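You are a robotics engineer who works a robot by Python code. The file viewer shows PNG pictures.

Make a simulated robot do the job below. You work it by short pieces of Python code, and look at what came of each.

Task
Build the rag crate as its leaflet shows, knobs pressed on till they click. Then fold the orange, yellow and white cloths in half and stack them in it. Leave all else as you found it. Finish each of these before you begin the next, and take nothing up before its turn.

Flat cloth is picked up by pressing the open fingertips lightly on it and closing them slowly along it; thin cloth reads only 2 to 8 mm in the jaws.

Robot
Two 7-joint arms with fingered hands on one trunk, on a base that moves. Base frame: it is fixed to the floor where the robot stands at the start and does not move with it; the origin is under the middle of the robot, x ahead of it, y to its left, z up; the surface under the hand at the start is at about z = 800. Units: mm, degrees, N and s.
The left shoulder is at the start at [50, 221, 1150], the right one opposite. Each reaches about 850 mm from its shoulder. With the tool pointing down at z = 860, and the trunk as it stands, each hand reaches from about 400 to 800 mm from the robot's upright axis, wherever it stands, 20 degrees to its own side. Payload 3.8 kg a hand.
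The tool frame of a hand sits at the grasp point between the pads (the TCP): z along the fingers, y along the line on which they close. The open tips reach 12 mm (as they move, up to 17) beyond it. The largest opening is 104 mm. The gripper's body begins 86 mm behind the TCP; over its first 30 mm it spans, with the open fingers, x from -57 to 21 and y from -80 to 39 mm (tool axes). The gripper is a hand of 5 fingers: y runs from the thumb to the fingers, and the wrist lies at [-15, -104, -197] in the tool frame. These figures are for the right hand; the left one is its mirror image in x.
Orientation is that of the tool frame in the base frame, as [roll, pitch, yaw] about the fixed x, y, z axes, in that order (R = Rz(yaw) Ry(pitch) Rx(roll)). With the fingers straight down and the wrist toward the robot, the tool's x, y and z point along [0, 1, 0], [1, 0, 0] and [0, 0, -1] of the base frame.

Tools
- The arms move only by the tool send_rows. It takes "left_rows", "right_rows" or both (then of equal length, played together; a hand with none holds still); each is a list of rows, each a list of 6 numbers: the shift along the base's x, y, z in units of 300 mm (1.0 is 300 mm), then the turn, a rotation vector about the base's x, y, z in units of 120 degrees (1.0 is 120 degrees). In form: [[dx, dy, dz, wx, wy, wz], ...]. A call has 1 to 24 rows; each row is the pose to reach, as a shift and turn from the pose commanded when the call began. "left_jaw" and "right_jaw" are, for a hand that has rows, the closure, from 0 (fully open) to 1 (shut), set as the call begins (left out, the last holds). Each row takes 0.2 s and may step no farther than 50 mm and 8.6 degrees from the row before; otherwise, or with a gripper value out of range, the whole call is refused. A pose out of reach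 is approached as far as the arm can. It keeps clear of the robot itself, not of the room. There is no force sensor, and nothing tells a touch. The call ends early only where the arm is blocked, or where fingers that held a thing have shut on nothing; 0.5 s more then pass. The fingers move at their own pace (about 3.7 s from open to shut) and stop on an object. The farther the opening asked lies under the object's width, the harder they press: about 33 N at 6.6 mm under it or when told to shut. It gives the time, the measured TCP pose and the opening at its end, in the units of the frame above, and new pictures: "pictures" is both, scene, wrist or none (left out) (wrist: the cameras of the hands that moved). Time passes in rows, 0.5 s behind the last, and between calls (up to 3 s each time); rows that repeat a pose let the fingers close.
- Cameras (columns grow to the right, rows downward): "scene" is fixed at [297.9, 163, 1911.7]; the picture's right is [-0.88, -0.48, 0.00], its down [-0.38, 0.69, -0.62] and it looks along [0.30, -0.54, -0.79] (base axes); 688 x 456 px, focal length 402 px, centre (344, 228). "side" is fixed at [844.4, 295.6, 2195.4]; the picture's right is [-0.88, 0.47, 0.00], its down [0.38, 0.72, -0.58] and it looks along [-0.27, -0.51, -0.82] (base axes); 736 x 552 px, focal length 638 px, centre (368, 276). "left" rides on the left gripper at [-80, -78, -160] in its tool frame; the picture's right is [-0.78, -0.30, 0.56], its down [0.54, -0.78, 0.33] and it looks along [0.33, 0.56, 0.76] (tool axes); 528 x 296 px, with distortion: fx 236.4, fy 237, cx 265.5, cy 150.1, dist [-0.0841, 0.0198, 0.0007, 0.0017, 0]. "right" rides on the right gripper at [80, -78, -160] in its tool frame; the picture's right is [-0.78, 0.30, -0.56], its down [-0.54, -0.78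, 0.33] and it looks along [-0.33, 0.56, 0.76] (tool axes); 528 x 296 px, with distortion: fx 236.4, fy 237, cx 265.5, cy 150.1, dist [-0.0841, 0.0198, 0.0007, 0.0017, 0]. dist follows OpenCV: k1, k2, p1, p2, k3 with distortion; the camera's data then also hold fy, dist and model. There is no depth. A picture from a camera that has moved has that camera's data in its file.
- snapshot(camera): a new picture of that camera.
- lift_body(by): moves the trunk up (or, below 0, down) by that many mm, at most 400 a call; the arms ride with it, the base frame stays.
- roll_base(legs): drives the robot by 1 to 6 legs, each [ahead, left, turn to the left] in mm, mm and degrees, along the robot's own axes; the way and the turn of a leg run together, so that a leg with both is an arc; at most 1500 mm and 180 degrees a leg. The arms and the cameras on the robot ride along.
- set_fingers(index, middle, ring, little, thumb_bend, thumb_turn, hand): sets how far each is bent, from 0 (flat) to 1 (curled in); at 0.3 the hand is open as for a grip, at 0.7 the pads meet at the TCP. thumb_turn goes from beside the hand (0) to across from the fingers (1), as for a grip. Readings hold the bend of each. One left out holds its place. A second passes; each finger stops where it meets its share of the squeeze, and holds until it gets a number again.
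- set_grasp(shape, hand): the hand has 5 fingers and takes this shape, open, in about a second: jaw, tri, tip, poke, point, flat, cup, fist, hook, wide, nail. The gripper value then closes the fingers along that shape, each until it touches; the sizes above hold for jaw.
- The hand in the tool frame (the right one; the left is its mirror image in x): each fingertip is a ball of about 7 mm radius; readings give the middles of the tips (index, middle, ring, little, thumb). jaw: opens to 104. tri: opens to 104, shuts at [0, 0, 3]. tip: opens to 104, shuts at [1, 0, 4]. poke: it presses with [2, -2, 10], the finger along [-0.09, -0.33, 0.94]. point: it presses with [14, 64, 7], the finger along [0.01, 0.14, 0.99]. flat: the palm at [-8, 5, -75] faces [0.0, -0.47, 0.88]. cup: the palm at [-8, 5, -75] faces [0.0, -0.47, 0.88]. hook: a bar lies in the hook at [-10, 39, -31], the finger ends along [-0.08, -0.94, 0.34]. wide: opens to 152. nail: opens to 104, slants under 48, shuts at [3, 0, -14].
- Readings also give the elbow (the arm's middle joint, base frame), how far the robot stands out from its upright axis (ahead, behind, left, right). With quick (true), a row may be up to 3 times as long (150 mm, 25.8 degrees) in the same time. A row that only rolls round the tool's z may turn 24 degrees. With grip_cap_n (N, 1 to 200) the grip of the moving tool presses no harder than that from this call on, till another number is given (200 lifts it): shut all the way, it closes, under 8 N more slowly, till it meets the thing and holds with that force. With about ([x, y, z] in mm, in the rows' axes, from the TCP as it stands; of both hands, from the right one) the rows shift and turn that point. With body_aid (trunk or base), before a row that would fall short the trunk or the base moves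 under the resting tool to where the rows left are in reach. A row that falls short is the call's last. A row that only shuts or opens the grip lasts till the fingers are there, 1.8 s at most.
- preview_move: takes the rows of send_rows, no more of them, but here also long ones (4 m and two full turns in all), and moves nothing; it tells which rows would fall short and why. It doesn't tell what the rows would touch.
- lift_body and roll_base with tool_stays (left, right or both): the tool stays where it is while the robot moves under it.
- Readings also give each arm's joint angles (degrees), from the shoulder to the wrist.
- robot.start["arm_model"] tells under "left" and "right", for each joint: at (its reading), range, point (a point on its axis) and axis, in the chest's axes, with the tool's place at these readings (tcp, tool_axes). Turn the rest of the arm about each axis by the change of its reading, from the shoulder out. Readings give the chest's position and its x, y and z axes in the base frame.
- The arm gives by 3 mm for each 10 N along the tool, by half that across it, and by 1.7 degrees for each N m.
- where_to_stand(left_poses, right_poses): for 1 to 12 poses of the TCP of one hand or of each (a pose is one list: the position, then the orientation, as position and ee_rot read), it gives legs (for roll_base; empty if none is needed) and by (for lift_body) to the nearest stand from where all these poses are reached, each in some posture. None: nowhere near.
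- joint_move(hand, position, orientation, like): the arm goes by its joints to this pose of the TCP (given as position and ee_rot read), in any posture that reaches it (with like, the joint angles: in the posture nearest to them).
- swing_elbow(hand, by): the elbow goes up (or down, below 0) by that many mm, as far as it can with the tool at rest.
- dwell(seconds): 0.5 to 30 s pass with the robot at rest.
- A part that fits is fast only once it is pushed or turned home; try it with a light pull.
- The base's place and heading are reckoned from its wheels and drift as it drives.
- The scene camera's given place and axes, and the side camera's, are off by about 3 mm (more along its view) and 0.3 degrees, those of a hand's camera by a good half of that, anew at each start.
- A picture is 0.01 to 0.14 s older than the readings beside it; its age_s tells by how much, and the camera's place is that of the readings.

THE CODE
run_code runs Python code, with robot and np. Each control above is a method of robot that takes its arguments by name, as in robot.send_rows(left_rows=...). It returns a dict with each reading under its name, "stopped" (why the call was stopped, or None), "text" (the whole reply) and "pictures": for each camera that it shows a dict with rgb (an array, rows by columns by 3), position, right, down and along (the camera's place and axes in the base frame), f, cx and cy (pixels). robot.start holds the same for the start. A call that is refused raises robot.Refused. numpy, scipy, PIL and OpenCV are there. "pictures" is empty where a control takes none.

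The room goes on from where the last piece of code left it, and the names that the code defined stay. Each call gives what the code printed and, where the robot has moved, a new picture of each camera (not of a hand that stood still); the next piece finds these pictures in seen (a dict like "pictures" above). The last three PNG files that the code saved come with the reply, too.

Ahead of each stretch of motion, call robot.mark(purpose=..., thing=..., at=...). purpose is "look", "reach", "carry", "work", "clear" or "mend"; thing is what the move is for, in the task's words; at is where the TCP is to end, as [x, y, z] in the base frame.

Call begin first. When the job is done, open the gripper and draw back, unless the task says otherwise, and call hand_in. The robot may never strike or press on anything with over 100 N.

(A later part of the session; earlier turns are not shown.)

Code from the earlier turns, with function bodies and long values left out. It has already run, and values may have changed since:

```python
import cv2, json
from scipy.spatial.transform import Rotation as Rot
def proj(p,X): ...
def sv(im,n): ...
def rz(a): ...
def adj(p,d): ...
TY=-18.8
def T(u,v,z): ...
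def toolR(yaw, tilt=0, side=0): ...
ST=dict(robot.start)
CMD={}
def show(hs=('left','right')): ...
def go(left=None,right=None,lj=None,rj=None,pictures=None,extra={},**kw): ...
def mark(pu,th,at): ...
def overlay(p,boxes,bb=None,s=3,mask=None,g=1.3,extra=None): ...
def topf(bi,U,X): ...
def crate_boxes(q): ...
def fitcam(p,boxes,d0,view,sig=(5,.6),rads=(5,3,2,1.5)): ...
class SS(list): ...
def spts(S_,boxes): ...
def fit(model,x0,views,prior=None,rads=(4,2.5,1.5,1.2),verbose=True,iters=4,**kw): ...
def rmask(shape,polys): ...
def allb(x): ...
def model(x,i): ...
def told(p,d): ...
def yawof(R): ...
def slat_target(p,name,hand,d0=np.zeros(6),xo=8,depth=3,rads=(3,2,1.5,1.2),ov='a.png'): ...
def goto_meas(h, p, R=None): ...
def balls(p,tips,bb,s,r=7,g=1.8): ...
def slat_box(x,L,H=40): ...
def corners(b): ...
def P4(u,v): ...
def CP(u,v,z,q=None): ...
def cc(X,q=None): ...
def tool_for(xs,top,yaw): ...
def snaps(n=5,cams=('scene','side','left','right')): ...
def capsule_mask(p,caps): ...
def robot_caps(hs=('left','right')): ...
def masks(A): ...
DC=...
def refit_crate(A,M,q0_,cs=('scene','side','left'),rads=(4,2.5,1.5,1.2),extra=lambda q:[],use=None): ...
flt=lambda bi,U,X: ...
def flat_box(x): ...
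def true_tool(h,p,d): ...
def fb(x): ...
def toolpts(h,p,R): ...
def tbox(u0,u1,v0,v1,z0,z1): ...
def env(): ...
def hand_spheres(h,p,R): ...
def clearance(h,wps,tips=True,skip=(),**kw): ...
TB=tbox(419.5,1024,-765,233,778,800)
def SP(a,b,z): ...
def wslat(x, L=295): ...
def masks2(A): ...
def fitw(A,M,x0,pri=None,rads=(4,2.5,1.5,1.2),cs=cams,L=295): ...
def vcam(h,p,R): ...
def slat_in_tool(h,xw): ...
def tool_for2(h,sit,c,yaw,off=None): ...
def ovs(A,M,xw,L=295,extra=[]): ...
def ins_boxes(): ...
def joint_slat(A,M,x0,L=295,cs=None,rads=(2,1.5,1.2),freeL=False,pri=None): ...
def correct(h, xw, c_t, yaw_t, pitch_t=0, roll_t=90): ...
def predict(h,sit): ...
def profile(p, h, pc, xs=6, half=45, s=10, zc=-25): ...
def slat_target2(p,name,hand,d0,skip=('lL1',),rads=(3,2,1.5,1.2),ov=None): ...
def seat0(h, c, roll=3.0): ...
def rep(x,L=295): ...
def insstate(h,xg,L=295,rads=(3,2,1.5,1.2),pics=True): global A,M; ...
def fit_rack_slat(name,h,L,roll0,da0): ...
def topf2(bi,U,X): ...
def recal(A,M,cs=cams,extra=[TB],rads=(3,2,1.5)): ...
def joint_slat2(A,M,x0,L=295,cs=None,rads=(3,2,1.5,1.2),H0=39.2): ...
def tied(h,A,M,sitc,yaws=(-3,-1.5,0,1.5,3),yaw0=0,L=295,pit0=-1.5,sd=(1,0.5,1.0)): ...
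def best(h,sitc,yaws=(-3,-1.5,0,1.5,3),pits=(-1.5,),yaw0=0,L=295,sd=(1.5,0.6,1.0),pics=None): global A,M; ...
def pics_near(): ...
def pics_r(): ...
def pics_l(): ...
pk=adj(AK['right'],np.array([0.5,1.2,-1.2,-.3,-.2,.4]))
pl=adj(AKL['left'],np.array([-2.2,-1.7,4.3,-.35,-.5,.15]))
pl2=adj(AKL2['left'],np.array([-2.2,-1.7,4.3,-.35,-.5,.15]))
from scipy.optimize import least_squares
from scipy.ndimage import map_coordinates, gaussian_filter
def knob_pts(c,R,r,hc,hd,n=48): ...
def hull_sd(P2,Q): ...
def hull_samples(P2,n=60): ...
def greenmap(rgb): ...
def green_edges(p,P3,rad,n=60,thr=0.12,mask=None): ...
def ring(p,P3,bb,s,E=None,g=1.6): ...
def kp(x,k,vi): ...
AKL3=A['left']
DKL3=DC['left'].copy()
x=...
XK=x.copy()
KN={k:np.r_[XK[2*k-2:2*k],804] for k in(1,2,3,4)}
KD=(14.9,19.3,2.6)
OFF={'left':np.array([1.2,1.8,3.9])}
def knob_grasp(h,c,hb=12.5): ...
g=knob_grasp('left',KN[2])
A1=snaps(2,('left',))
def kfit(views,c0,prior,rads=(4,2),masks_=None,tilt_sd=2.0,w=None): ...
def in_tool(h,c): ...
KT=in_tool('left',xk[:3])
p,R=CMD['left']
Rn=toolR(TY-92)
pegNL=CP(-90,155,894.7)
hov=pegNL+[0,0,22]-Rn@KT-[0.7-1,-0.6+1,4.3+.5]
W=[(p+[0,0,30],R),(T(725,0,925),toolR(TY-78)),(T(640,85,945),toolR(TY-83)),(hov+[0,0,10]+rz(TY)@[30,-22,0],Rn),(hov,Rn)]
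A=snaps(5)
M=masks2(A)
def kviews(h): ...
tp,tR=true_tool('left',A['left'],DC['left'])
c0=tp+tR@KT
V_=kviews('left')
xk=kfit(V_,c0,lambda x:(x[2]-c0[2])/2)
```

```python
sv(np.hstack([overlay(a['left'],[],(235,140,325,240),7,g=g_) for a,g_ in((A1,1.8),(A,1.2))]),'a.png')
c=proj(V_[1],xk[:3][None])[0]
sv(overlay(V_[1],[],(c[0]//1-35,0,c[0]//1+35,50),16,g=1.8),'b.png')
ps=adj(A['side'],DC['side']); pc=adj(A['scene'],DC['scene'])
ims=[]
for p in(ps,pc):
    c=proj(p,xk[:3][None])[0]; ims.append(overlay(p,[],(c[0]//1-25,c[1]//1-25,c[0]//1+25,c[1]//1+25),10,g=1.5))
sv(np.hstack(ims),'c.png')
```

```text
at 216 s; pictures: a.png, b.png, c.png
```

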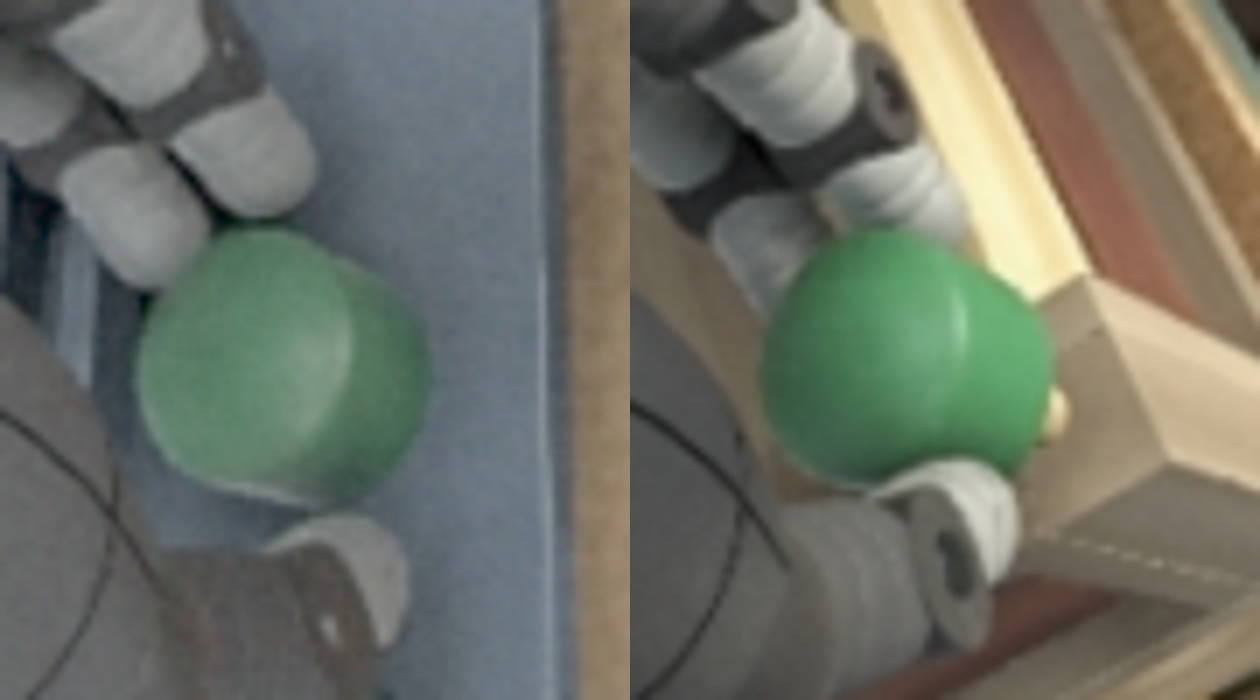

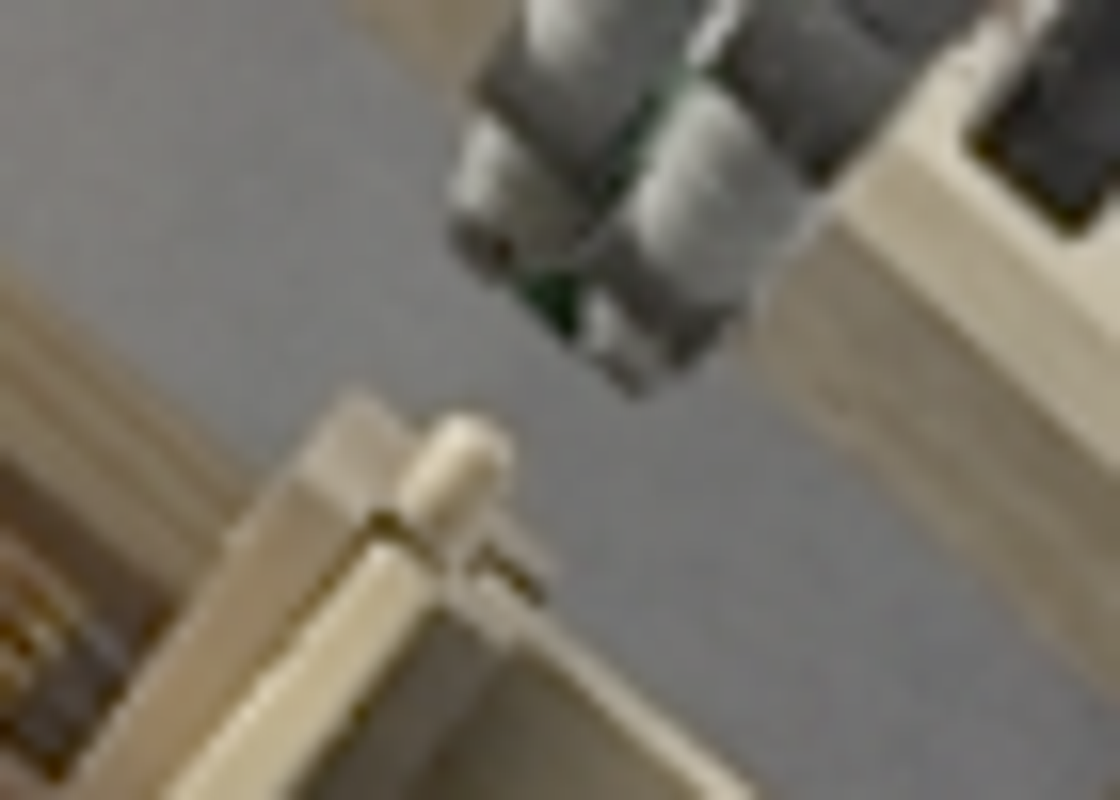

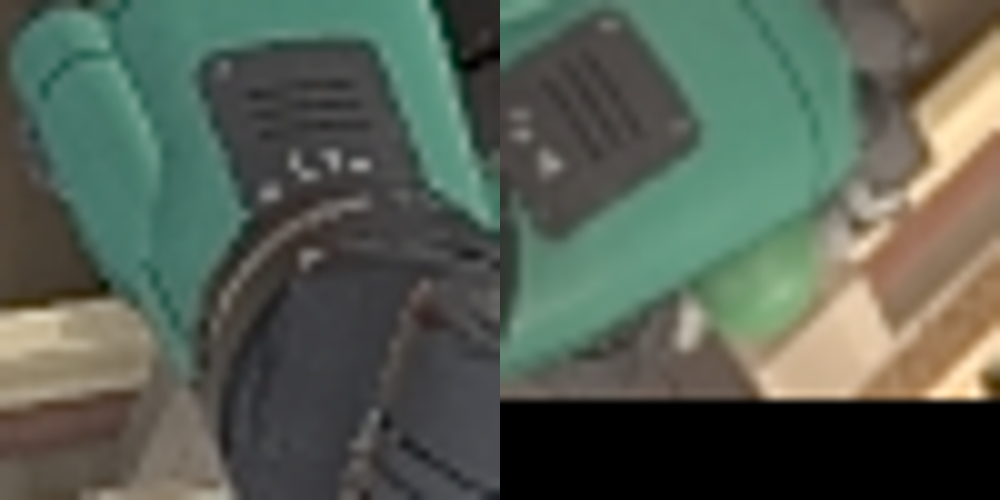

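```python
def polymask(pts,shape=(296,528)):
    m=np.zeros(shape,np.uint8); cv2.fillPoly(m,[np.array(pts,np.int32)],1); return m>0
TM={'left':polymask([(268,210),(277,203),(289,204),(294,212),(294,230),(268,230)])}
def toolcam(h): return vcam(h,np.zeros(3),np.eye(3))
FL=np.diag([1.,-1,-1])  # knob up = -tool z
def kfit_tool(h,img,x0=(1,2,20,0,0),zsd=3,mask=None,rads=(4,2,2),kd=None):
    p=dict(toolcam(h)); p['rgb']=img; x=np.array(x0,float); kd=kd or KD
    P=lambda x:knob_pts(x[:3],Rot.from_rotvec(np.radians([x[3],x[4],0])).as_matrix()@FL,*kd)
    for rad in rads:
        e=green_edges(p,P(x),rad,n=120,mask=mask)
        r_=least_squares(lambda x:np.r_[hull_sd(proj(p,P(x)),e),(x[2]-x0[2])/zsd*.3,x[3:]/10*.3],x,loss='soft_l1',f_scale=.25); x=r_.x
    sd=np.sqrt(np.diag(np.linalg.inv(r_.jac.T@r_.jac)))*.3
    uv=proj(p,P(x)); c=uv.mean(0); kfit_tool.im=ring(p,P(x),(c[0]//1-32,c[1]//1-32,c[0]//1+32,c[1]//1+32),7,e,g=1.4)
    print('in tool',np.round(x,1),'sd',np.round(sd,1),'err %.2f'%np.median(abs(r_.fun)),len(e)); return x
ims=[]
for img,m,zs in((A1['left']['rgb'],TM['left'],.1),(A1['left']['rgb'],TM['left'],5),(A['left']['rgb'],TM['left'],5)):
    kfit_tool('left',img,zsd=zs,mask=m); ims.append(kfit_tool.im)
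for z in(15,16.5,18,20): kfit_tool('left',A['left']['rgb'],(1,2,z,0,0),zsd=.05,mask=TM['left'])
sv(np.hstack(ims),'a.png')
```

```text
in tool [ 0.7  2.4 18.   7.8  1.3] sd [0.5 0.8 0.9 4.  2.1] err 0.63 95
in tool [-1.6 -1.1 12.7 15.1 -1.5] sd [0.3 0.5 0.5 1.7 1. ] err 0.30 94
in tool [ 1.2  3.2 19.1  6.9 -3.7] sd [0.3 0.4 0.4 1.4 1. ] err 0.17 96
in tool [ 1.   3.1 15.  -6.4  7.9] sd [0.1 0.2 0.1 1.  0.6] err 0.24 95
in tool [ 1.3  3.5 16.5 -4.2  5.8] sd [0.1 0.2 0.1 1.1 0.7] err 0.23 95
in tool [ 0.5  2.3 18.   9.1 -5.2] sd [0.1 0.1 0.1 0.9 0.8] err 0.21 95
in tool [ 1.7  3.8 20.   5.5 -3.1] sd [0.2 0.2 0.1 1.4 1.1] err 0.20 95
at 216 s; pictures: a.png
```

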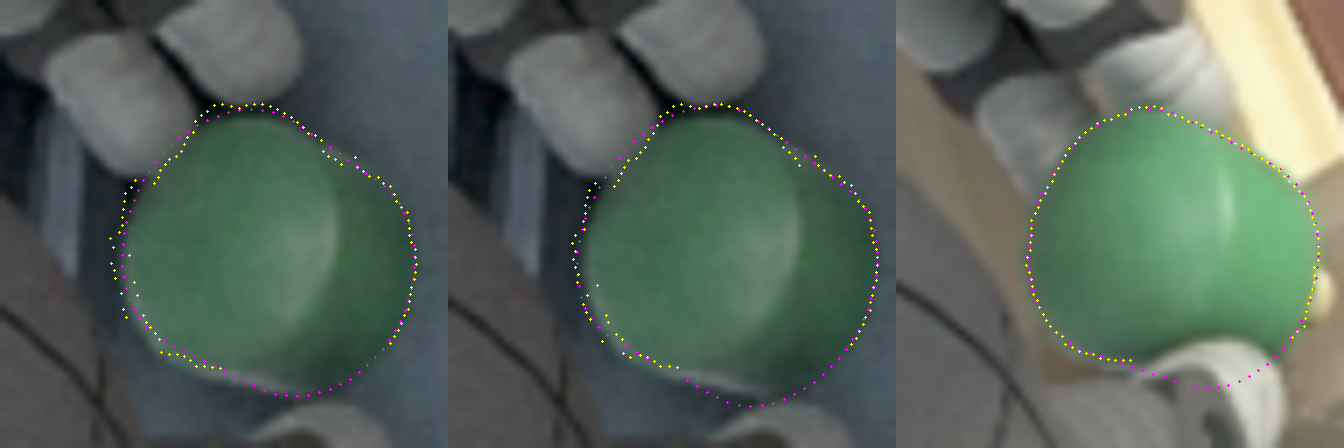

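```python
def col_edges(p,S,N,rad,thr=14,mask=None,green=True):
    I=p['rgb'].astype(float); Hh,W=I.shape[:2]; t=np.arange(-rad-2.5,rad+2.51,.25); out=[]; idx=[]
    for k,(s,nn) in enumerate(zip(S,N)):
        pts=s+np.outer(t,nn)-0.5
        if pts[:,0].min()<0 or pts[:,1].min()<0 or pts[:,0].max()>W-1 or pts[:,1].max()>Hh-1: continue
        if mask is not None and mask[int(s[1]),int(s[0])]: continue
        C=np.array([map_coordinates(I[...,c],[pts[:,1],pts[:,0]],order=1) for c in range(3)]).T
        Y=C@np.array([.3,.59,.11]); F=np.c_[Y*1.7,(C[:,1]-(C[:,0]+C[:,2])/2)*(0.8 if green else 0)]
        d=np.linalg.norm(F[8:]-F[:-8],axis=1); i=np.argmax(d)
        if d[i]<thr or i<2 or i>len(d)-3: continue
        a,b=F[i-2],F[i+10]; g=(F-b)@(a-b)/((a-b)@(a-b)); seg=g[i:i+9]; j=np.where((seg[:-1]>=.5)&(seg[1:]<.5))[0]
        if len(j)==0: continue
        j=j[0]; out.append(s+(t[i+j]+.25*(seg[j]-.5)/(seg[j]-seg[j+1]))*nn)
    return np.array(out).reshape(-1,2)
def green_edges(p,P3,rad,n=60,thr=0.12,mask=None):
    S,N=hull_samples(proj(p,P3),n); return col_edges(p,S,N,rad,mask=mask)
# size from the upright knobs again
views=[(adj(AKL3,DKL3),[1,2,3,4]),(pk,[1,2,3,4]),(pl,[1,2]),(pl2,[1,2])]
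x=np.r_[XK[:8],15,19.5,3,XK[11:23]]
for rad in(2,1.5):
    E=[(vi,k,green_edges(p,kp(x,k,vi),rad)) for vi,(p,ks) in enumerate(views) for k in ks]
    f=lambda x:np.concatenate([hull_sd(proj(views[vi][0],kp(x,k,vi)),e) for vi,k,e in E if len(e)]+[x[11:14]/0.3,x[14:]/1.5,[(x[10]-4)/2]])
    r_=least_squares(f,x,loss='soft_l1',f_scale=.3); x=r_.x; print(np.round(x,1),np.median(abs(r_.fun)))
KD=tuple(x[8:11])
ims=[]
for img,m,zs in((A1['left']['rgb'],TM['left'],.1),(A1['left']['rgb'],TM['left'],5),(A['left']['rgb'],TM['left'],5)):
    kfit_tool('left',img,zsd=zs,mask=m,rads=(3,2,1.5)); ims.append(kfit_tool.im)
for z in(15,16.5,18,20): kfit_tool('left',A['left']['rgb'],(1,2,z,0,0),zsd=.05,mask=TM['left'],rads=(3,2,1.5))
sv(np.hstack(ims),'a.png')
```

```text
[ 727.9 -238.2  707.4 -282.6  640.8 -388.4  618.6 -436.5   15.4   18.4    3.     0.    -0.1    0.    -0.3    1.9    0.2    0.2    0.6    0.6   -0.6    0.9
   -1.7] 0.15276150119790088
[ 727.9 -238.2  707.5 -282.5  640.7 -388.4  618.6 -436.4   15.4   18.     4.6    0.    -0.1    0.    -0.2    1.9    0.2    0.2    0.6    0.7   -0.6    0.9
   -1.5] 0.14991545979554388
in tool [ 0.9  3.7 19.1  1.9 -2.4] sd [0.3 0.4 0.4 1.6 1.4] err 0.15 85
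in tool [ 0.2  2.8 17.9  3.4 -3.3] sd [0.3 0.4 0.4 1.5 1.3] err 0.13 85
in tool [ -2.   -0.9   5.5 -12.1  16.2] sd [0.3 0.6 0.9 1.6 0.9] err 0.40 85
in tool [ 0.9  2.6 15.  -3.9  5.9] sd [0.2 0.4 0.1 1.8 1.2] err 0.38 84
in tool [ 1.5  3.5 16.5 -4.2  3.8] sd [0.2 0.3 0.1 1.8 1.4] err 0.35 81
in tool [ 1.8  3.8 18.  -1.6  1.1] sd [0.3 0.4 0.1 2.5 2.2] err 0.25 82
in tool [ 2.1  5.1 20.  -3.5 -4.3] sd [0.3 0.5 0.1 3.3 2.3] err 0.31 75
at 216 s; pictures: a.png
```

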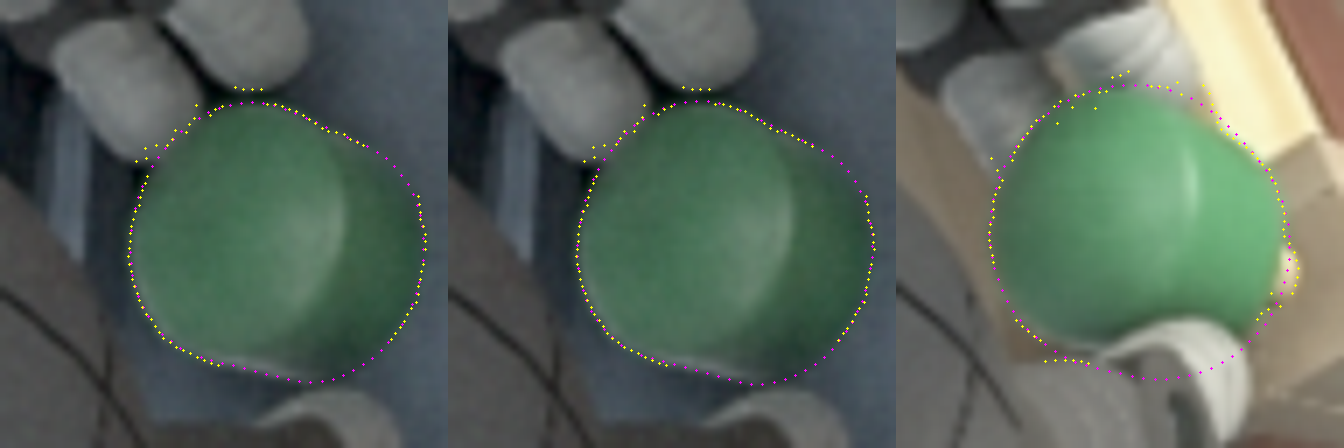

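```python
def greenmap(rgb):
    f=rgb.astype(float); return gaussian_filter((f[...,1]-(f[...,0]+f[...,2])/2),0.4)/100
def green_edges(p,P3,rad,n=60,thr=0.05,mask=None):
    G=greenmap(p['rgb']); S,N=hull_samples(proj(p,P3),n); t=np.arange(-rad-3,rad+3.01,.25); out=[]
    Hh,W=G.shape
    for s,nn in zip(S,N):
        pts=s+np.outer(t,nn)-0.5
        if pts[:,0].min()<0 or pts[:,1].min()<0 or pts[:,0].max()>W-1 or pts[:,1].max()>Hh-1: continue
        if mask is not None and mask[int(s[1]),int(s[0])]: continue
        g=map_coordinates(G,[pts[:,1],pts[:,0]],order=1); d=g[:-12]-g[12:]; i=np.argmax(d)
        if d[i]<thr or i<2 or i>len(d)-3: continue
        m=(g[i-2]+g[i+14])/2; seg=g[i:i+13]; j=np.where((seg[:-1]>=m)&(seg[1:]<m))[0]
        if len(j)==0: continue
        j=j[0]; out.append(s+(t[i+j]+.25*(seg[j]-m)/(seg[j]-seg[j+1]))*nn)
    return np.array(out).reshape(-1,2)
x=np.r_[XK[:8],15,19.5,3,XK[11:23]]
for rad in(2,1.5):
    E=[(vi,k,green_edges(p,kp(x,k,vi),rad)) for vi,(p,ks) in enumerate(views) for k in ks]
    f=lambda x:np.concatenate([hull_sd(proj(views[vi][0],kp(x,k,vi)),e) for vi,k,e in E if len(e)]+[x[11:14]/0.3,x[14:]/1.5,[(x[10]-4)/2]])
    r_=least_squares(f,x,loss='soft_l1',f_scale=.3); x=r_.x; print(np.round(x,1),np.median(abs(r_.fun)))
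KD=tuple(x[8:11])
kfit_tool('left',A1['left']['rgb'],zsd=5,mask=TM['left'],rads=(3,2,1.5))
xt=kfit_tool('left',A['left']['rgb'],zsd=5,mask=TM['left'],rads=(3,2,1.5))
KT=np.array([1.0,2.8,17.5])
def to_peg(h,KT,peg,dz):
    tp,tR=true_tool(h,A[h],DC[h]); e=peg+[0,0,dz]-(tp+tR@KT); print('shift',np.round(e,1)); return CMD[h][0]+e
g=to_peg('left',KT,pegNL,14.5); R=CMD['left'][1]
go(left=[(g,R)],n=2,ease=False); show(['left'])
A=snaps(5); M=masks2(A); recal(A,M,['left','right'],extra=[TB]+ins_boxes())
xt=kfit_tool('left',A['left']['rgb'],zsd=5,mask=TM['left'],rads=(3,2,1.5)); to_peg('left',xt[:3],pegNL,14.5)
def peg_pts(peg):
    th=np.linspace(0,2*np.pi,40); return np.vstack([peg+np.c_[r*np.cos(th),r*np.sin(th),0*th+z] for r,z in((4.5,0),(3,12))])
def side_view(h,xt,peg,hw=26,s=12,g=1.8,o=None):
    o=o or ('right' if h=='left' else 'left'); p=adj(A[o],DC[o]); tp,tR=true_tool(h,A[h],DC[h])
    P3=tp+knob_pts(xt[:3],Rot.from_rotvec(np.radians([xt[3],xt[4],0])).as_matrix()@FL,*KD)@tR.T
    c=proj(p,(peg+[0,0,15])[None])[0]//1; bb=(c[0]-hw,c[1]-hw,c[0]+hw,c[1]+hw)
    return np.hstack([overlay(p,[],bb,s,g=g),ring(p,P3,bb,s,g=g)])
sv(side_view('left',xt,pegNL),'a.png'); sv(kfit_tool.im,'b.png')
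```

```text
[ 727.8 -238.1  707.3 -282.4  640.5 -388.3  618.4 -436.    14.9   19.1    2.1    0.    -0.1    0.    -0.2    2.1    0.4    0.     0.7    1.    -0.8    0.9
   -0.3] 0.18368858678172728
[ 727.8 -238.2  707.3 -282.4  640.6 -388.3  618.4 -436.    14.9   19.     2.3    0.    -0.1    0.    -0.2    2.1    0.4    0.1    0.7    0.9   -0.8    1.
   -0.4] 0.18413702271593024
in tool [ 0.5  2.8 18.6  3.1 -1.1] sd [0.2 0.3 0.4 1.7 1.3] err 0.17 97
in tool [ 0.5  2.1 17.   6.6 -3.3] sd [0.2 0.3 0.4 1.3 0.9] err 0.11 96
shift [ -0.    0.1 -11.9]
left pos [494.7  68.7 922.3] tab [446.2 224.5 922.3] rot [180.0, -0.1, -20.9] w 22.4 q [25.2, 79.4, -19.1, 125.1, 114.6, -79.3, -67.4] elb [ 159.1  448.1 1099. ] cmd-meas [ 0.8 -1.4 -0.8]
t 216.5 base [134.3, -115.0, -7.2] chest [145.5, -118.2, 1155.5] [0.9824, -0.1268, -0.1371] [-228.0, 229.0]
 v0 n798/841 e0.24
   left [ 0.7 -0.4  3.4 -0.4 -0.3  0.1]
 v0 n643/696 e0.19
   right [-1.7  4.7 -1.6 -0.6 -0.2  0.6]
in tool [ 0.4  2.1 17.2  7.  -3.8] sd [0.3 0.4 0.4 1.3 0.9] err 0.14 95
shift [ 0.  -1.  -0.1]
at 217 s; pictures: scene, left, side, a.png, b.png
```

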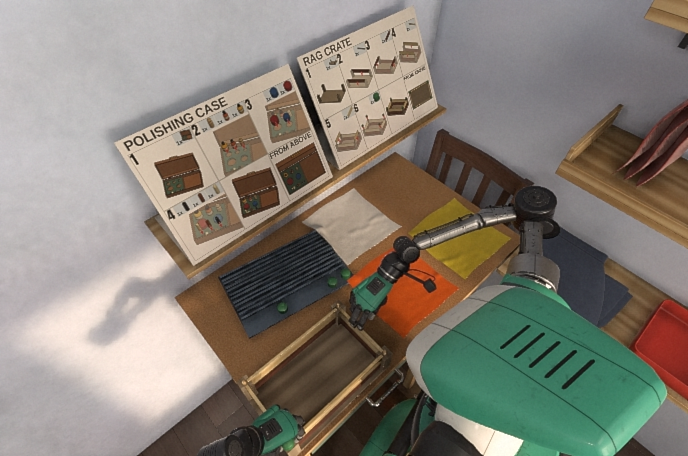

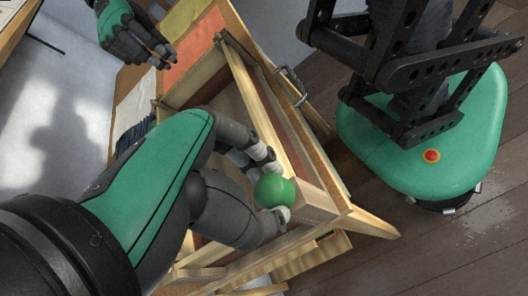

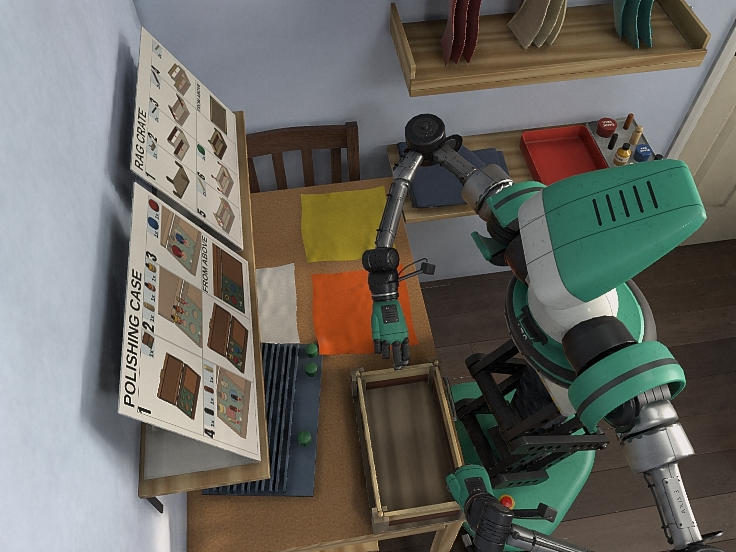

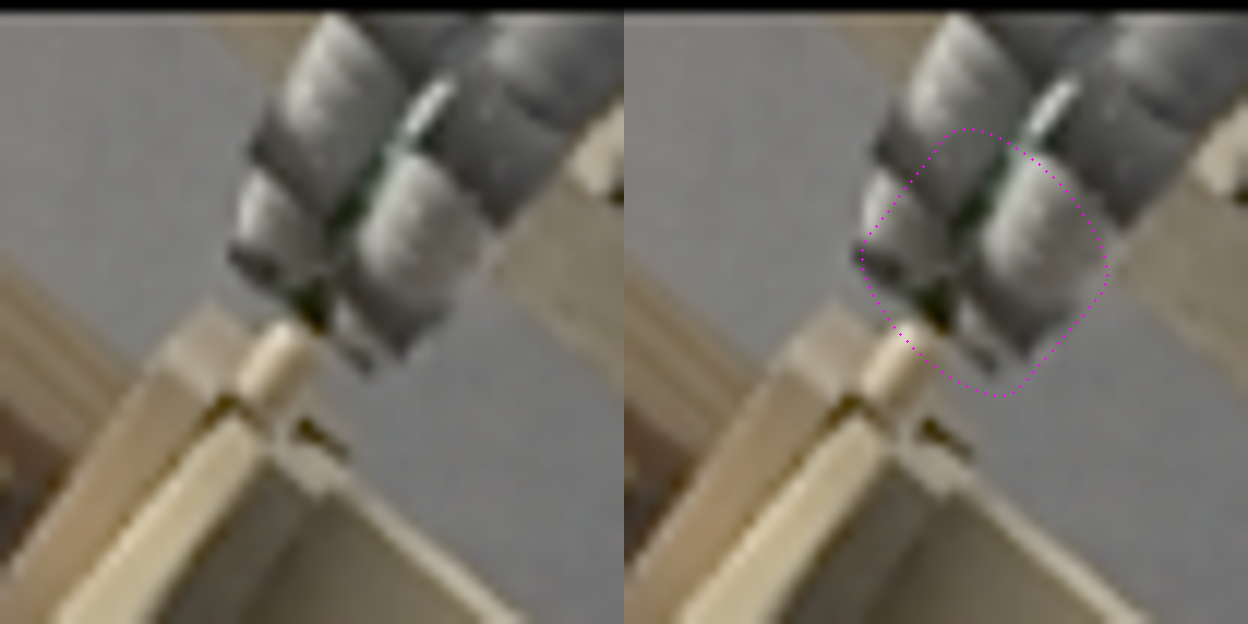

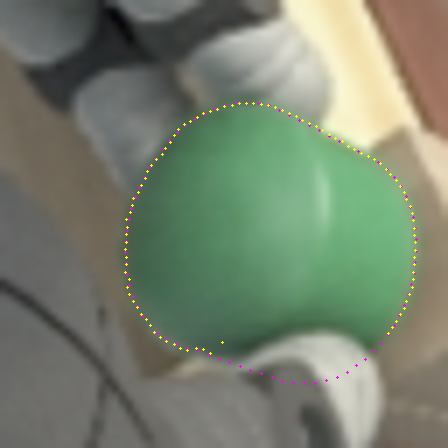

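```python
tp,tR=true_tool('left',A['left'],DC['left']); pr=adj(A['right'],DC['right'])
tips=[tp+tR@(np.array(f_)+OFF['left']) for f_ in np.array(ST['left_fingertips'])[[0,1,4]]]
print(np.round(np.array(tips)-pegNL,1),ST['left_fingertips'])
c=proj(pr,(pegNL+[0,0,15])[None])[0]//1; bb=(c[0]-22,c[1]-22,c[0]+22,c[1]+22)
sv(np.hstack([overlay(pr,[],bb,14,g=1.8,extra=peg_pts(pegNL)),balls(pr,tips,bb,14)]),'a.png')
G=greenmap(pr['rgb'])[int(bb[1]):int(bb[3]),int(bb[0]):int(bb[2])]
sv(cv2.resize(np.clip(128+G*800,0,255).astype(np.uint8),None,fx=14,fy=14,interpolation=cv2.INTER_CUBIC),'b.png')
sv(balls(adj(A['left'],DC['left']),tips,(235,140,325,240),7,g=1.2),'c.png')
```

```text
[[-13.3 -12.5  24.6]
 [  2.1 -18.8  24.1]
 [  7.6  20.3  24.8]] [[-8.3, 17.7, 3.3], [8.3, 18.1, 4.0], [24.4, -4.2, -65.8], [37.0, -4.9, -69.6], [-0.4, -20.4, 3.0]]
at 217 s; pictures: a.png, b.png, c.png
```

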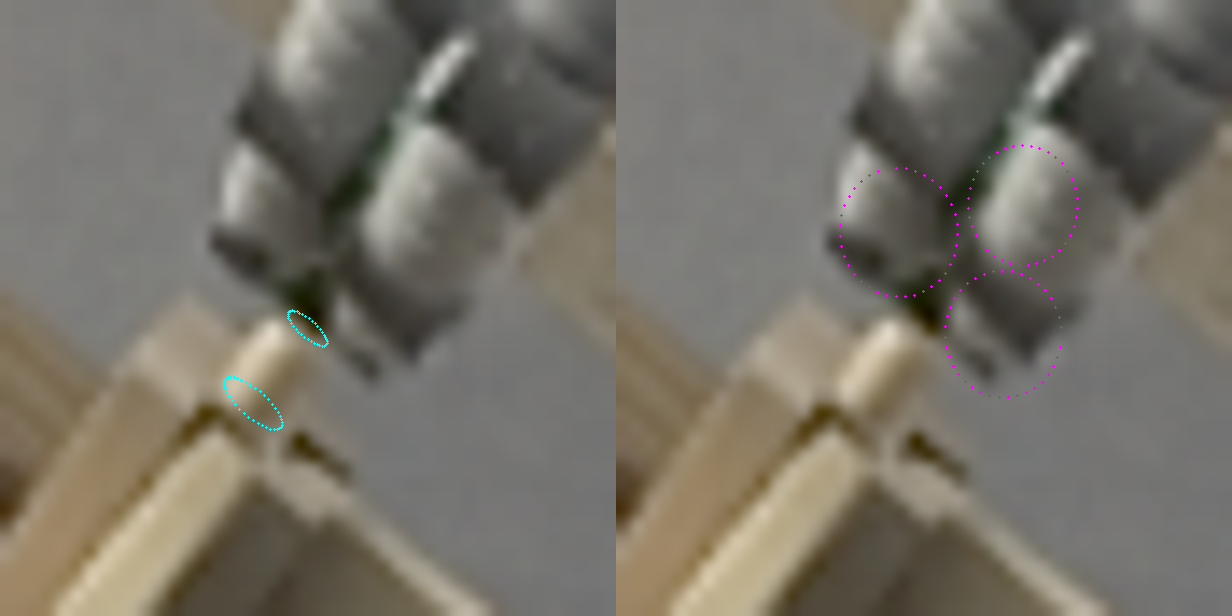

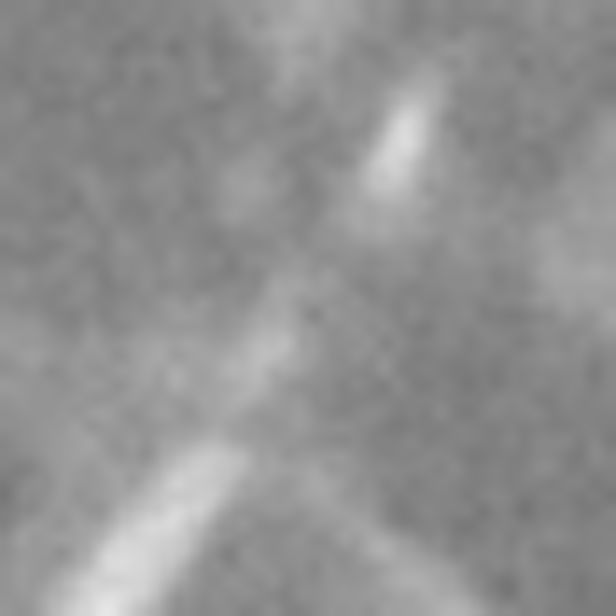

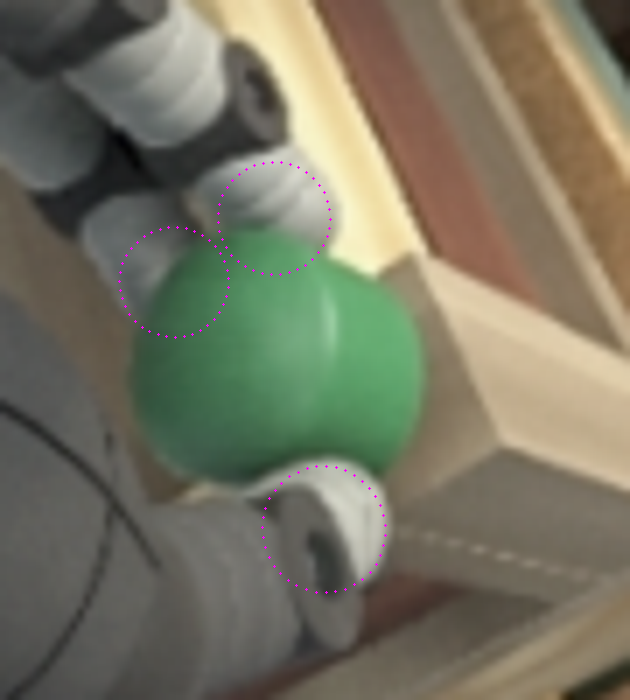

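```python
mark('work','green knob',CMD['left'][0]+[0,-.6,-16])
p,R=CMD['left']
go(left=[(p+[0,-.6,-3],R),(p+[0,-.6,-11],R)],n=3,ease=False); show(['left']); print(ST['left_fingertips'])
def klook(h,peg,z0=17):
    global A,M,xt
    A=snaps(5); M=masks2(A); recal(A,M,['left','right'],extra=[TB]+ins_boxes())
    xt=kfit_tool(h,A[h]['rgb'],(*KT[:2],z0,0,0),zsd=5,mask=TM[h],rads=(3,2,1.5)); tp,tR=true_tool(h,A[h],DC[h]); print('mouth-peg base',np.round(tp+tR@xt[:3]-peg,1))
    sv(side_view(h,xt,peg),'a.png'); sv(kfit_tool.im,'b.png')
klook('left',pegNL)
```

```text
left pos [494.1  68.  913.8] tab [445.8 223.6 913.8] rot [-179.9, -0.3, -20.8] w 24.4 q [24.2, 79.2, -19.6, 124.9, 113.7, -78.3, -68.2] elb [ 158.2  447.9 1097. ] cmd-meas [ 1.4 -1.3 -3.3]
t 217.4 base [134.3, -115.0, -7.1] chest [144.6, -118.3, 1155.9] [0.9825, -0.1267, -0.1362] [-228.0, 229.0]
[[-8.6, 16.4, 2.5], [8.9, 15.9, 3.0], [24.4, -4.2, -65.8], [37.0, -4.9, -69.6], [0.0, -21.5, 2.6]]
 v0 n774/811 e0.24
   left [ 0.8 -0.2  3.  -0.4 -0.3  0.1]
 v0 n596/661 e0.14
   right [-1.7  4.8 -1.3 -0.6 -0.1  0.6]
in tool [ 1.3  2.2 15.4  0.6 -0.9] sd [0.2 0.3 0.4 1.6 1.3] err 0.12 96
mouth-peg base [ 0.3 -0.1  7.7]
at 217 s; pictures: scene, left, side, a.png, b.png
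```

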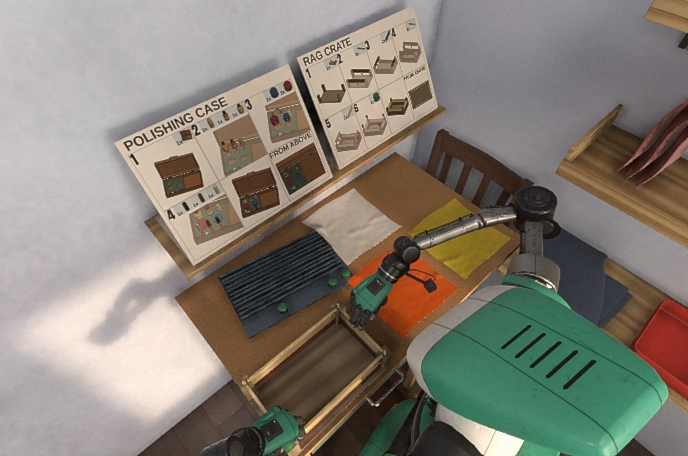

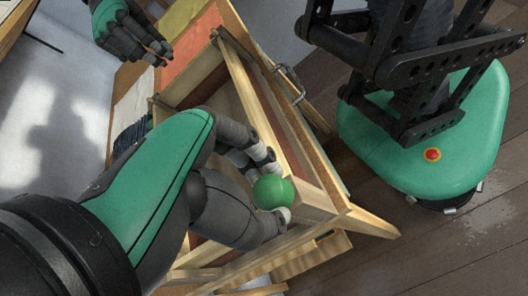

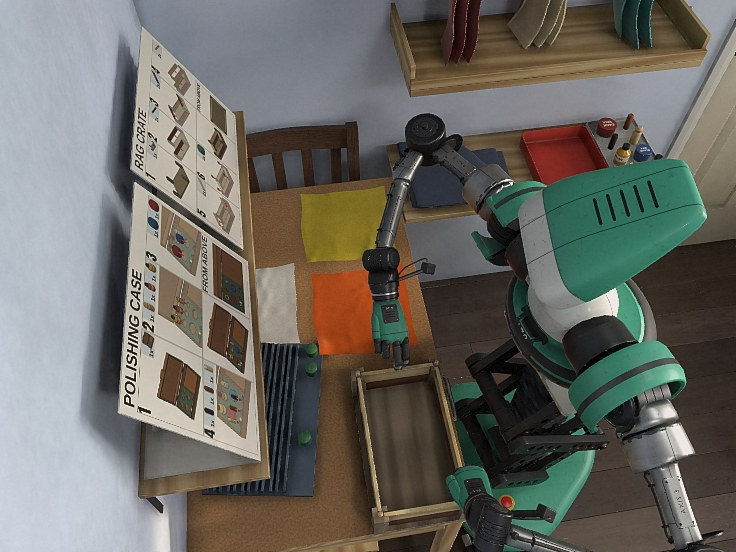

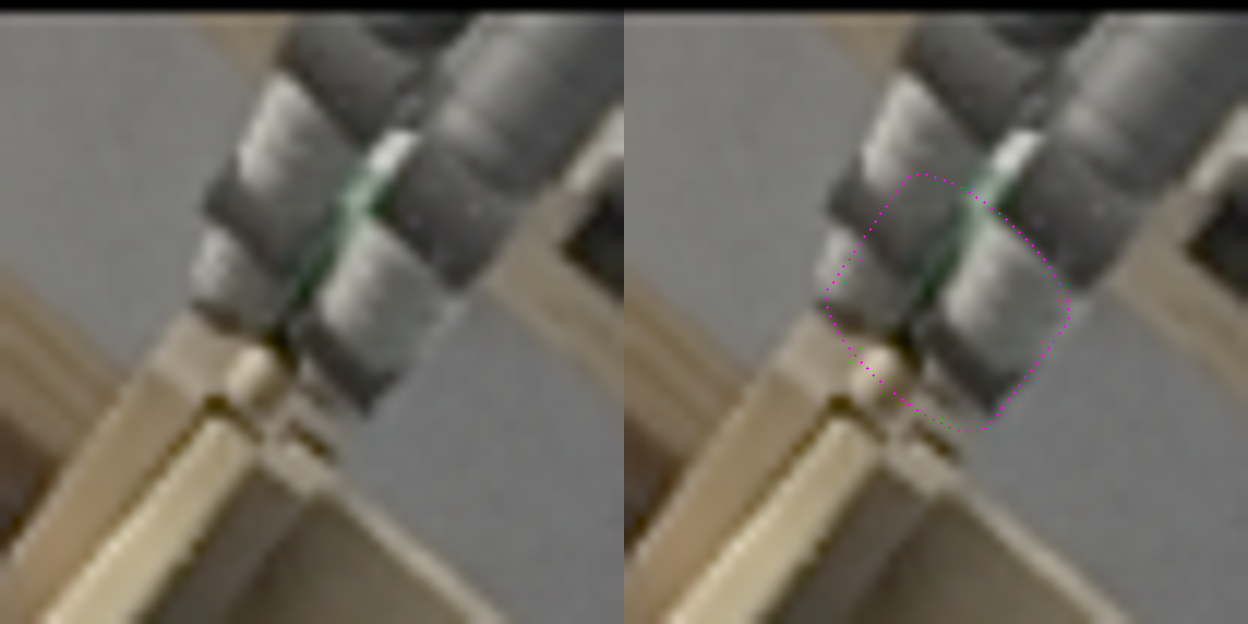

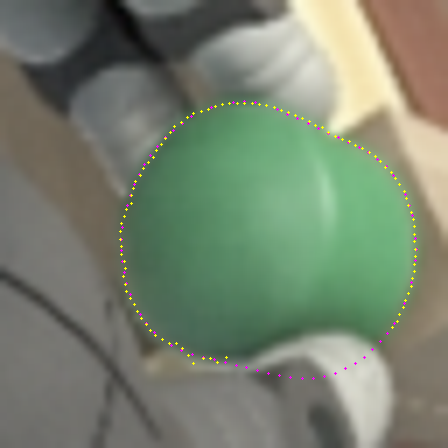

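```python
Aprev=A; xprev=xt
p,R=CMD['left']
go(left=[(p+R@np.array([1.4,1.4,0]),R)],n=2,ease=False); show(['left']); print(ST['left_fingertips'])
klook('left',pegNL,14)
```

```text
left pos [495.8  65.6 911.3] tab [448.2 221.9 911.3] rot [-180.0, -0.1, -20.9] w 23.8 q [24.7, 78.1, -20.2, 124.7, 112.8, -78.7, -67.6] elb [ 160.7  446.6 1092.1] cmd-meas [ 0.5 -0.7 -0.8]
t 218.2 base [134.3, -115.0, -7.2] chest [145.9, -118.5, 1155.6] [0.9824, -0.1268, -0.1375] [-228.0, 229.0]
[[-8.6, 16.9, 3.9], [8.7, 16.9, 3.4], [24.4, -4.2, -65.8], [37.0, -4.9, -69.6], [-0.3, -19.6, 3.0]]
 v0 n781/817 e0.25
   left [ 0.9 -0.1  2.9 -0.4 -0.3  0.1]
 v0 n570/639 e0.24
   right [-1.9  4.8 -1.6 -0.6 -0.2  0.6]
in tool [ 0.6  2.5 15.6  3.1 -4.6] sd [0.2 0.3 0.3 1.3 1. ] err 0.09 96
mouth-peg base [ 1.3 -2.4  4.9]
at 218 s; pictures: scene, side, a.png, b.png
```

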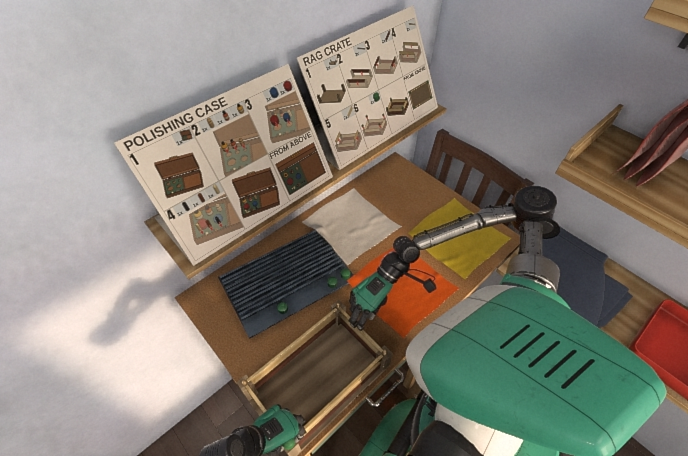

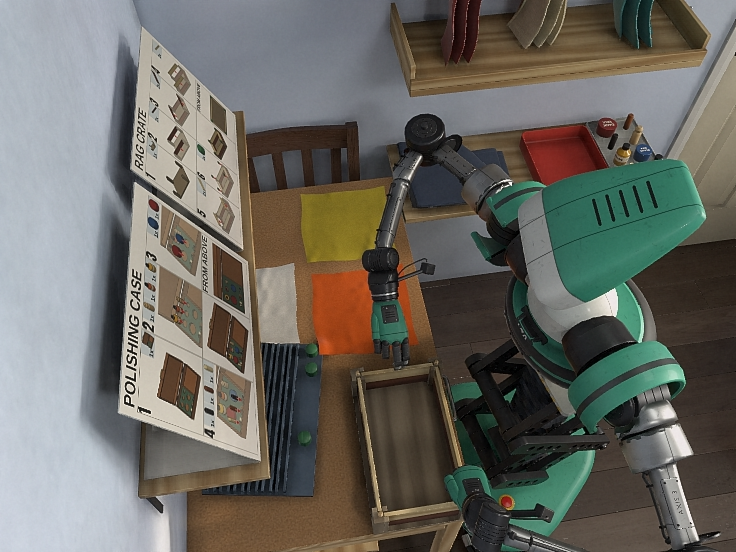

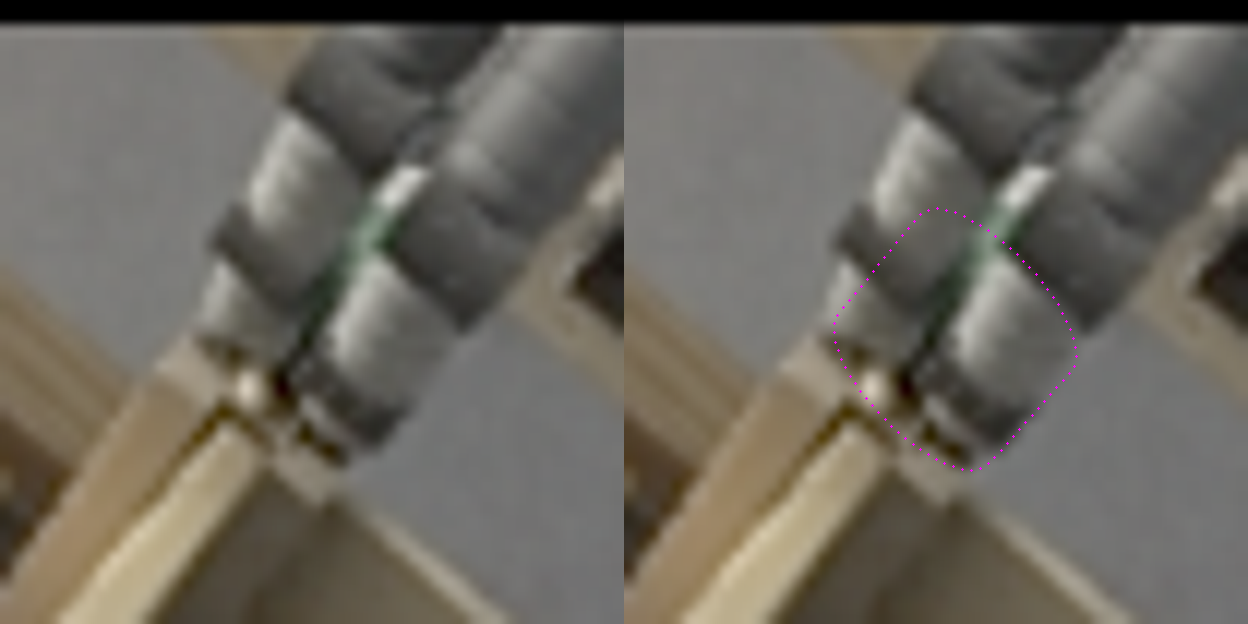

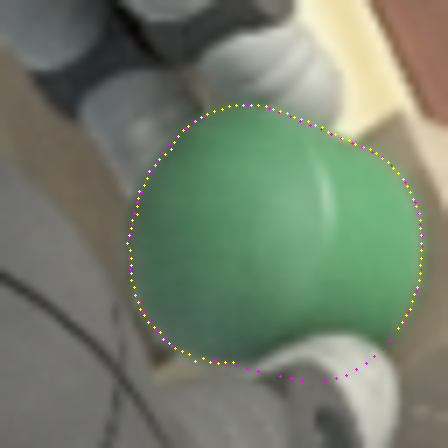

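```python
p,R=CMD['left']
go(left=[(p+[0,0,-7],R)],n=3,ease=False); show(['left']); print(ST['left_fingertips'])
klook('left',pegNL,14)
```

```text
left pos [495.1  65.7 904.7] tab [447.5 221.7 904.7] rot [-179.9, -0.2, -20.9] w 23.8 q [24.0, 78.1, -20.6, 124.6, 112.1, -78.0, -68.2] elb [ 159.8  446.3 1090.1] cmd-meas [ 1.2 -0.8 -1.2]
t 219.1 base [134.3, -115.0, -7.2] chest [145.4, -118.4, 1155.8] [0.9824, -0.1267, -0.1369] [-228.0, 229.0]
[[-8.6, 16.9, 3.9], [8.7, 16.9, 3.4], [24.4, -4.2, -65.8], [37.0, -4.9, -69.6], [-0.3, -19.6, 3.0]]
 v0 n769/796 e0.24
   left [ 1.1 -0.2  2.6 -0.5 -0.2  0.1]
 v0 n550/630 e0.15
   right [-2.2  5.  -1.6 -0.7 -0.2  0.6]
in tool [ 1.2  2.9 15.9  2.1 -2. ] sd [0.2 0.3 0.3 1.4 1.1] err 0.11 96
mouth-peg base [ 1.2 -3.  -2.3]
at 219 s; pictures: scene, left, side, a.png, b.png
```

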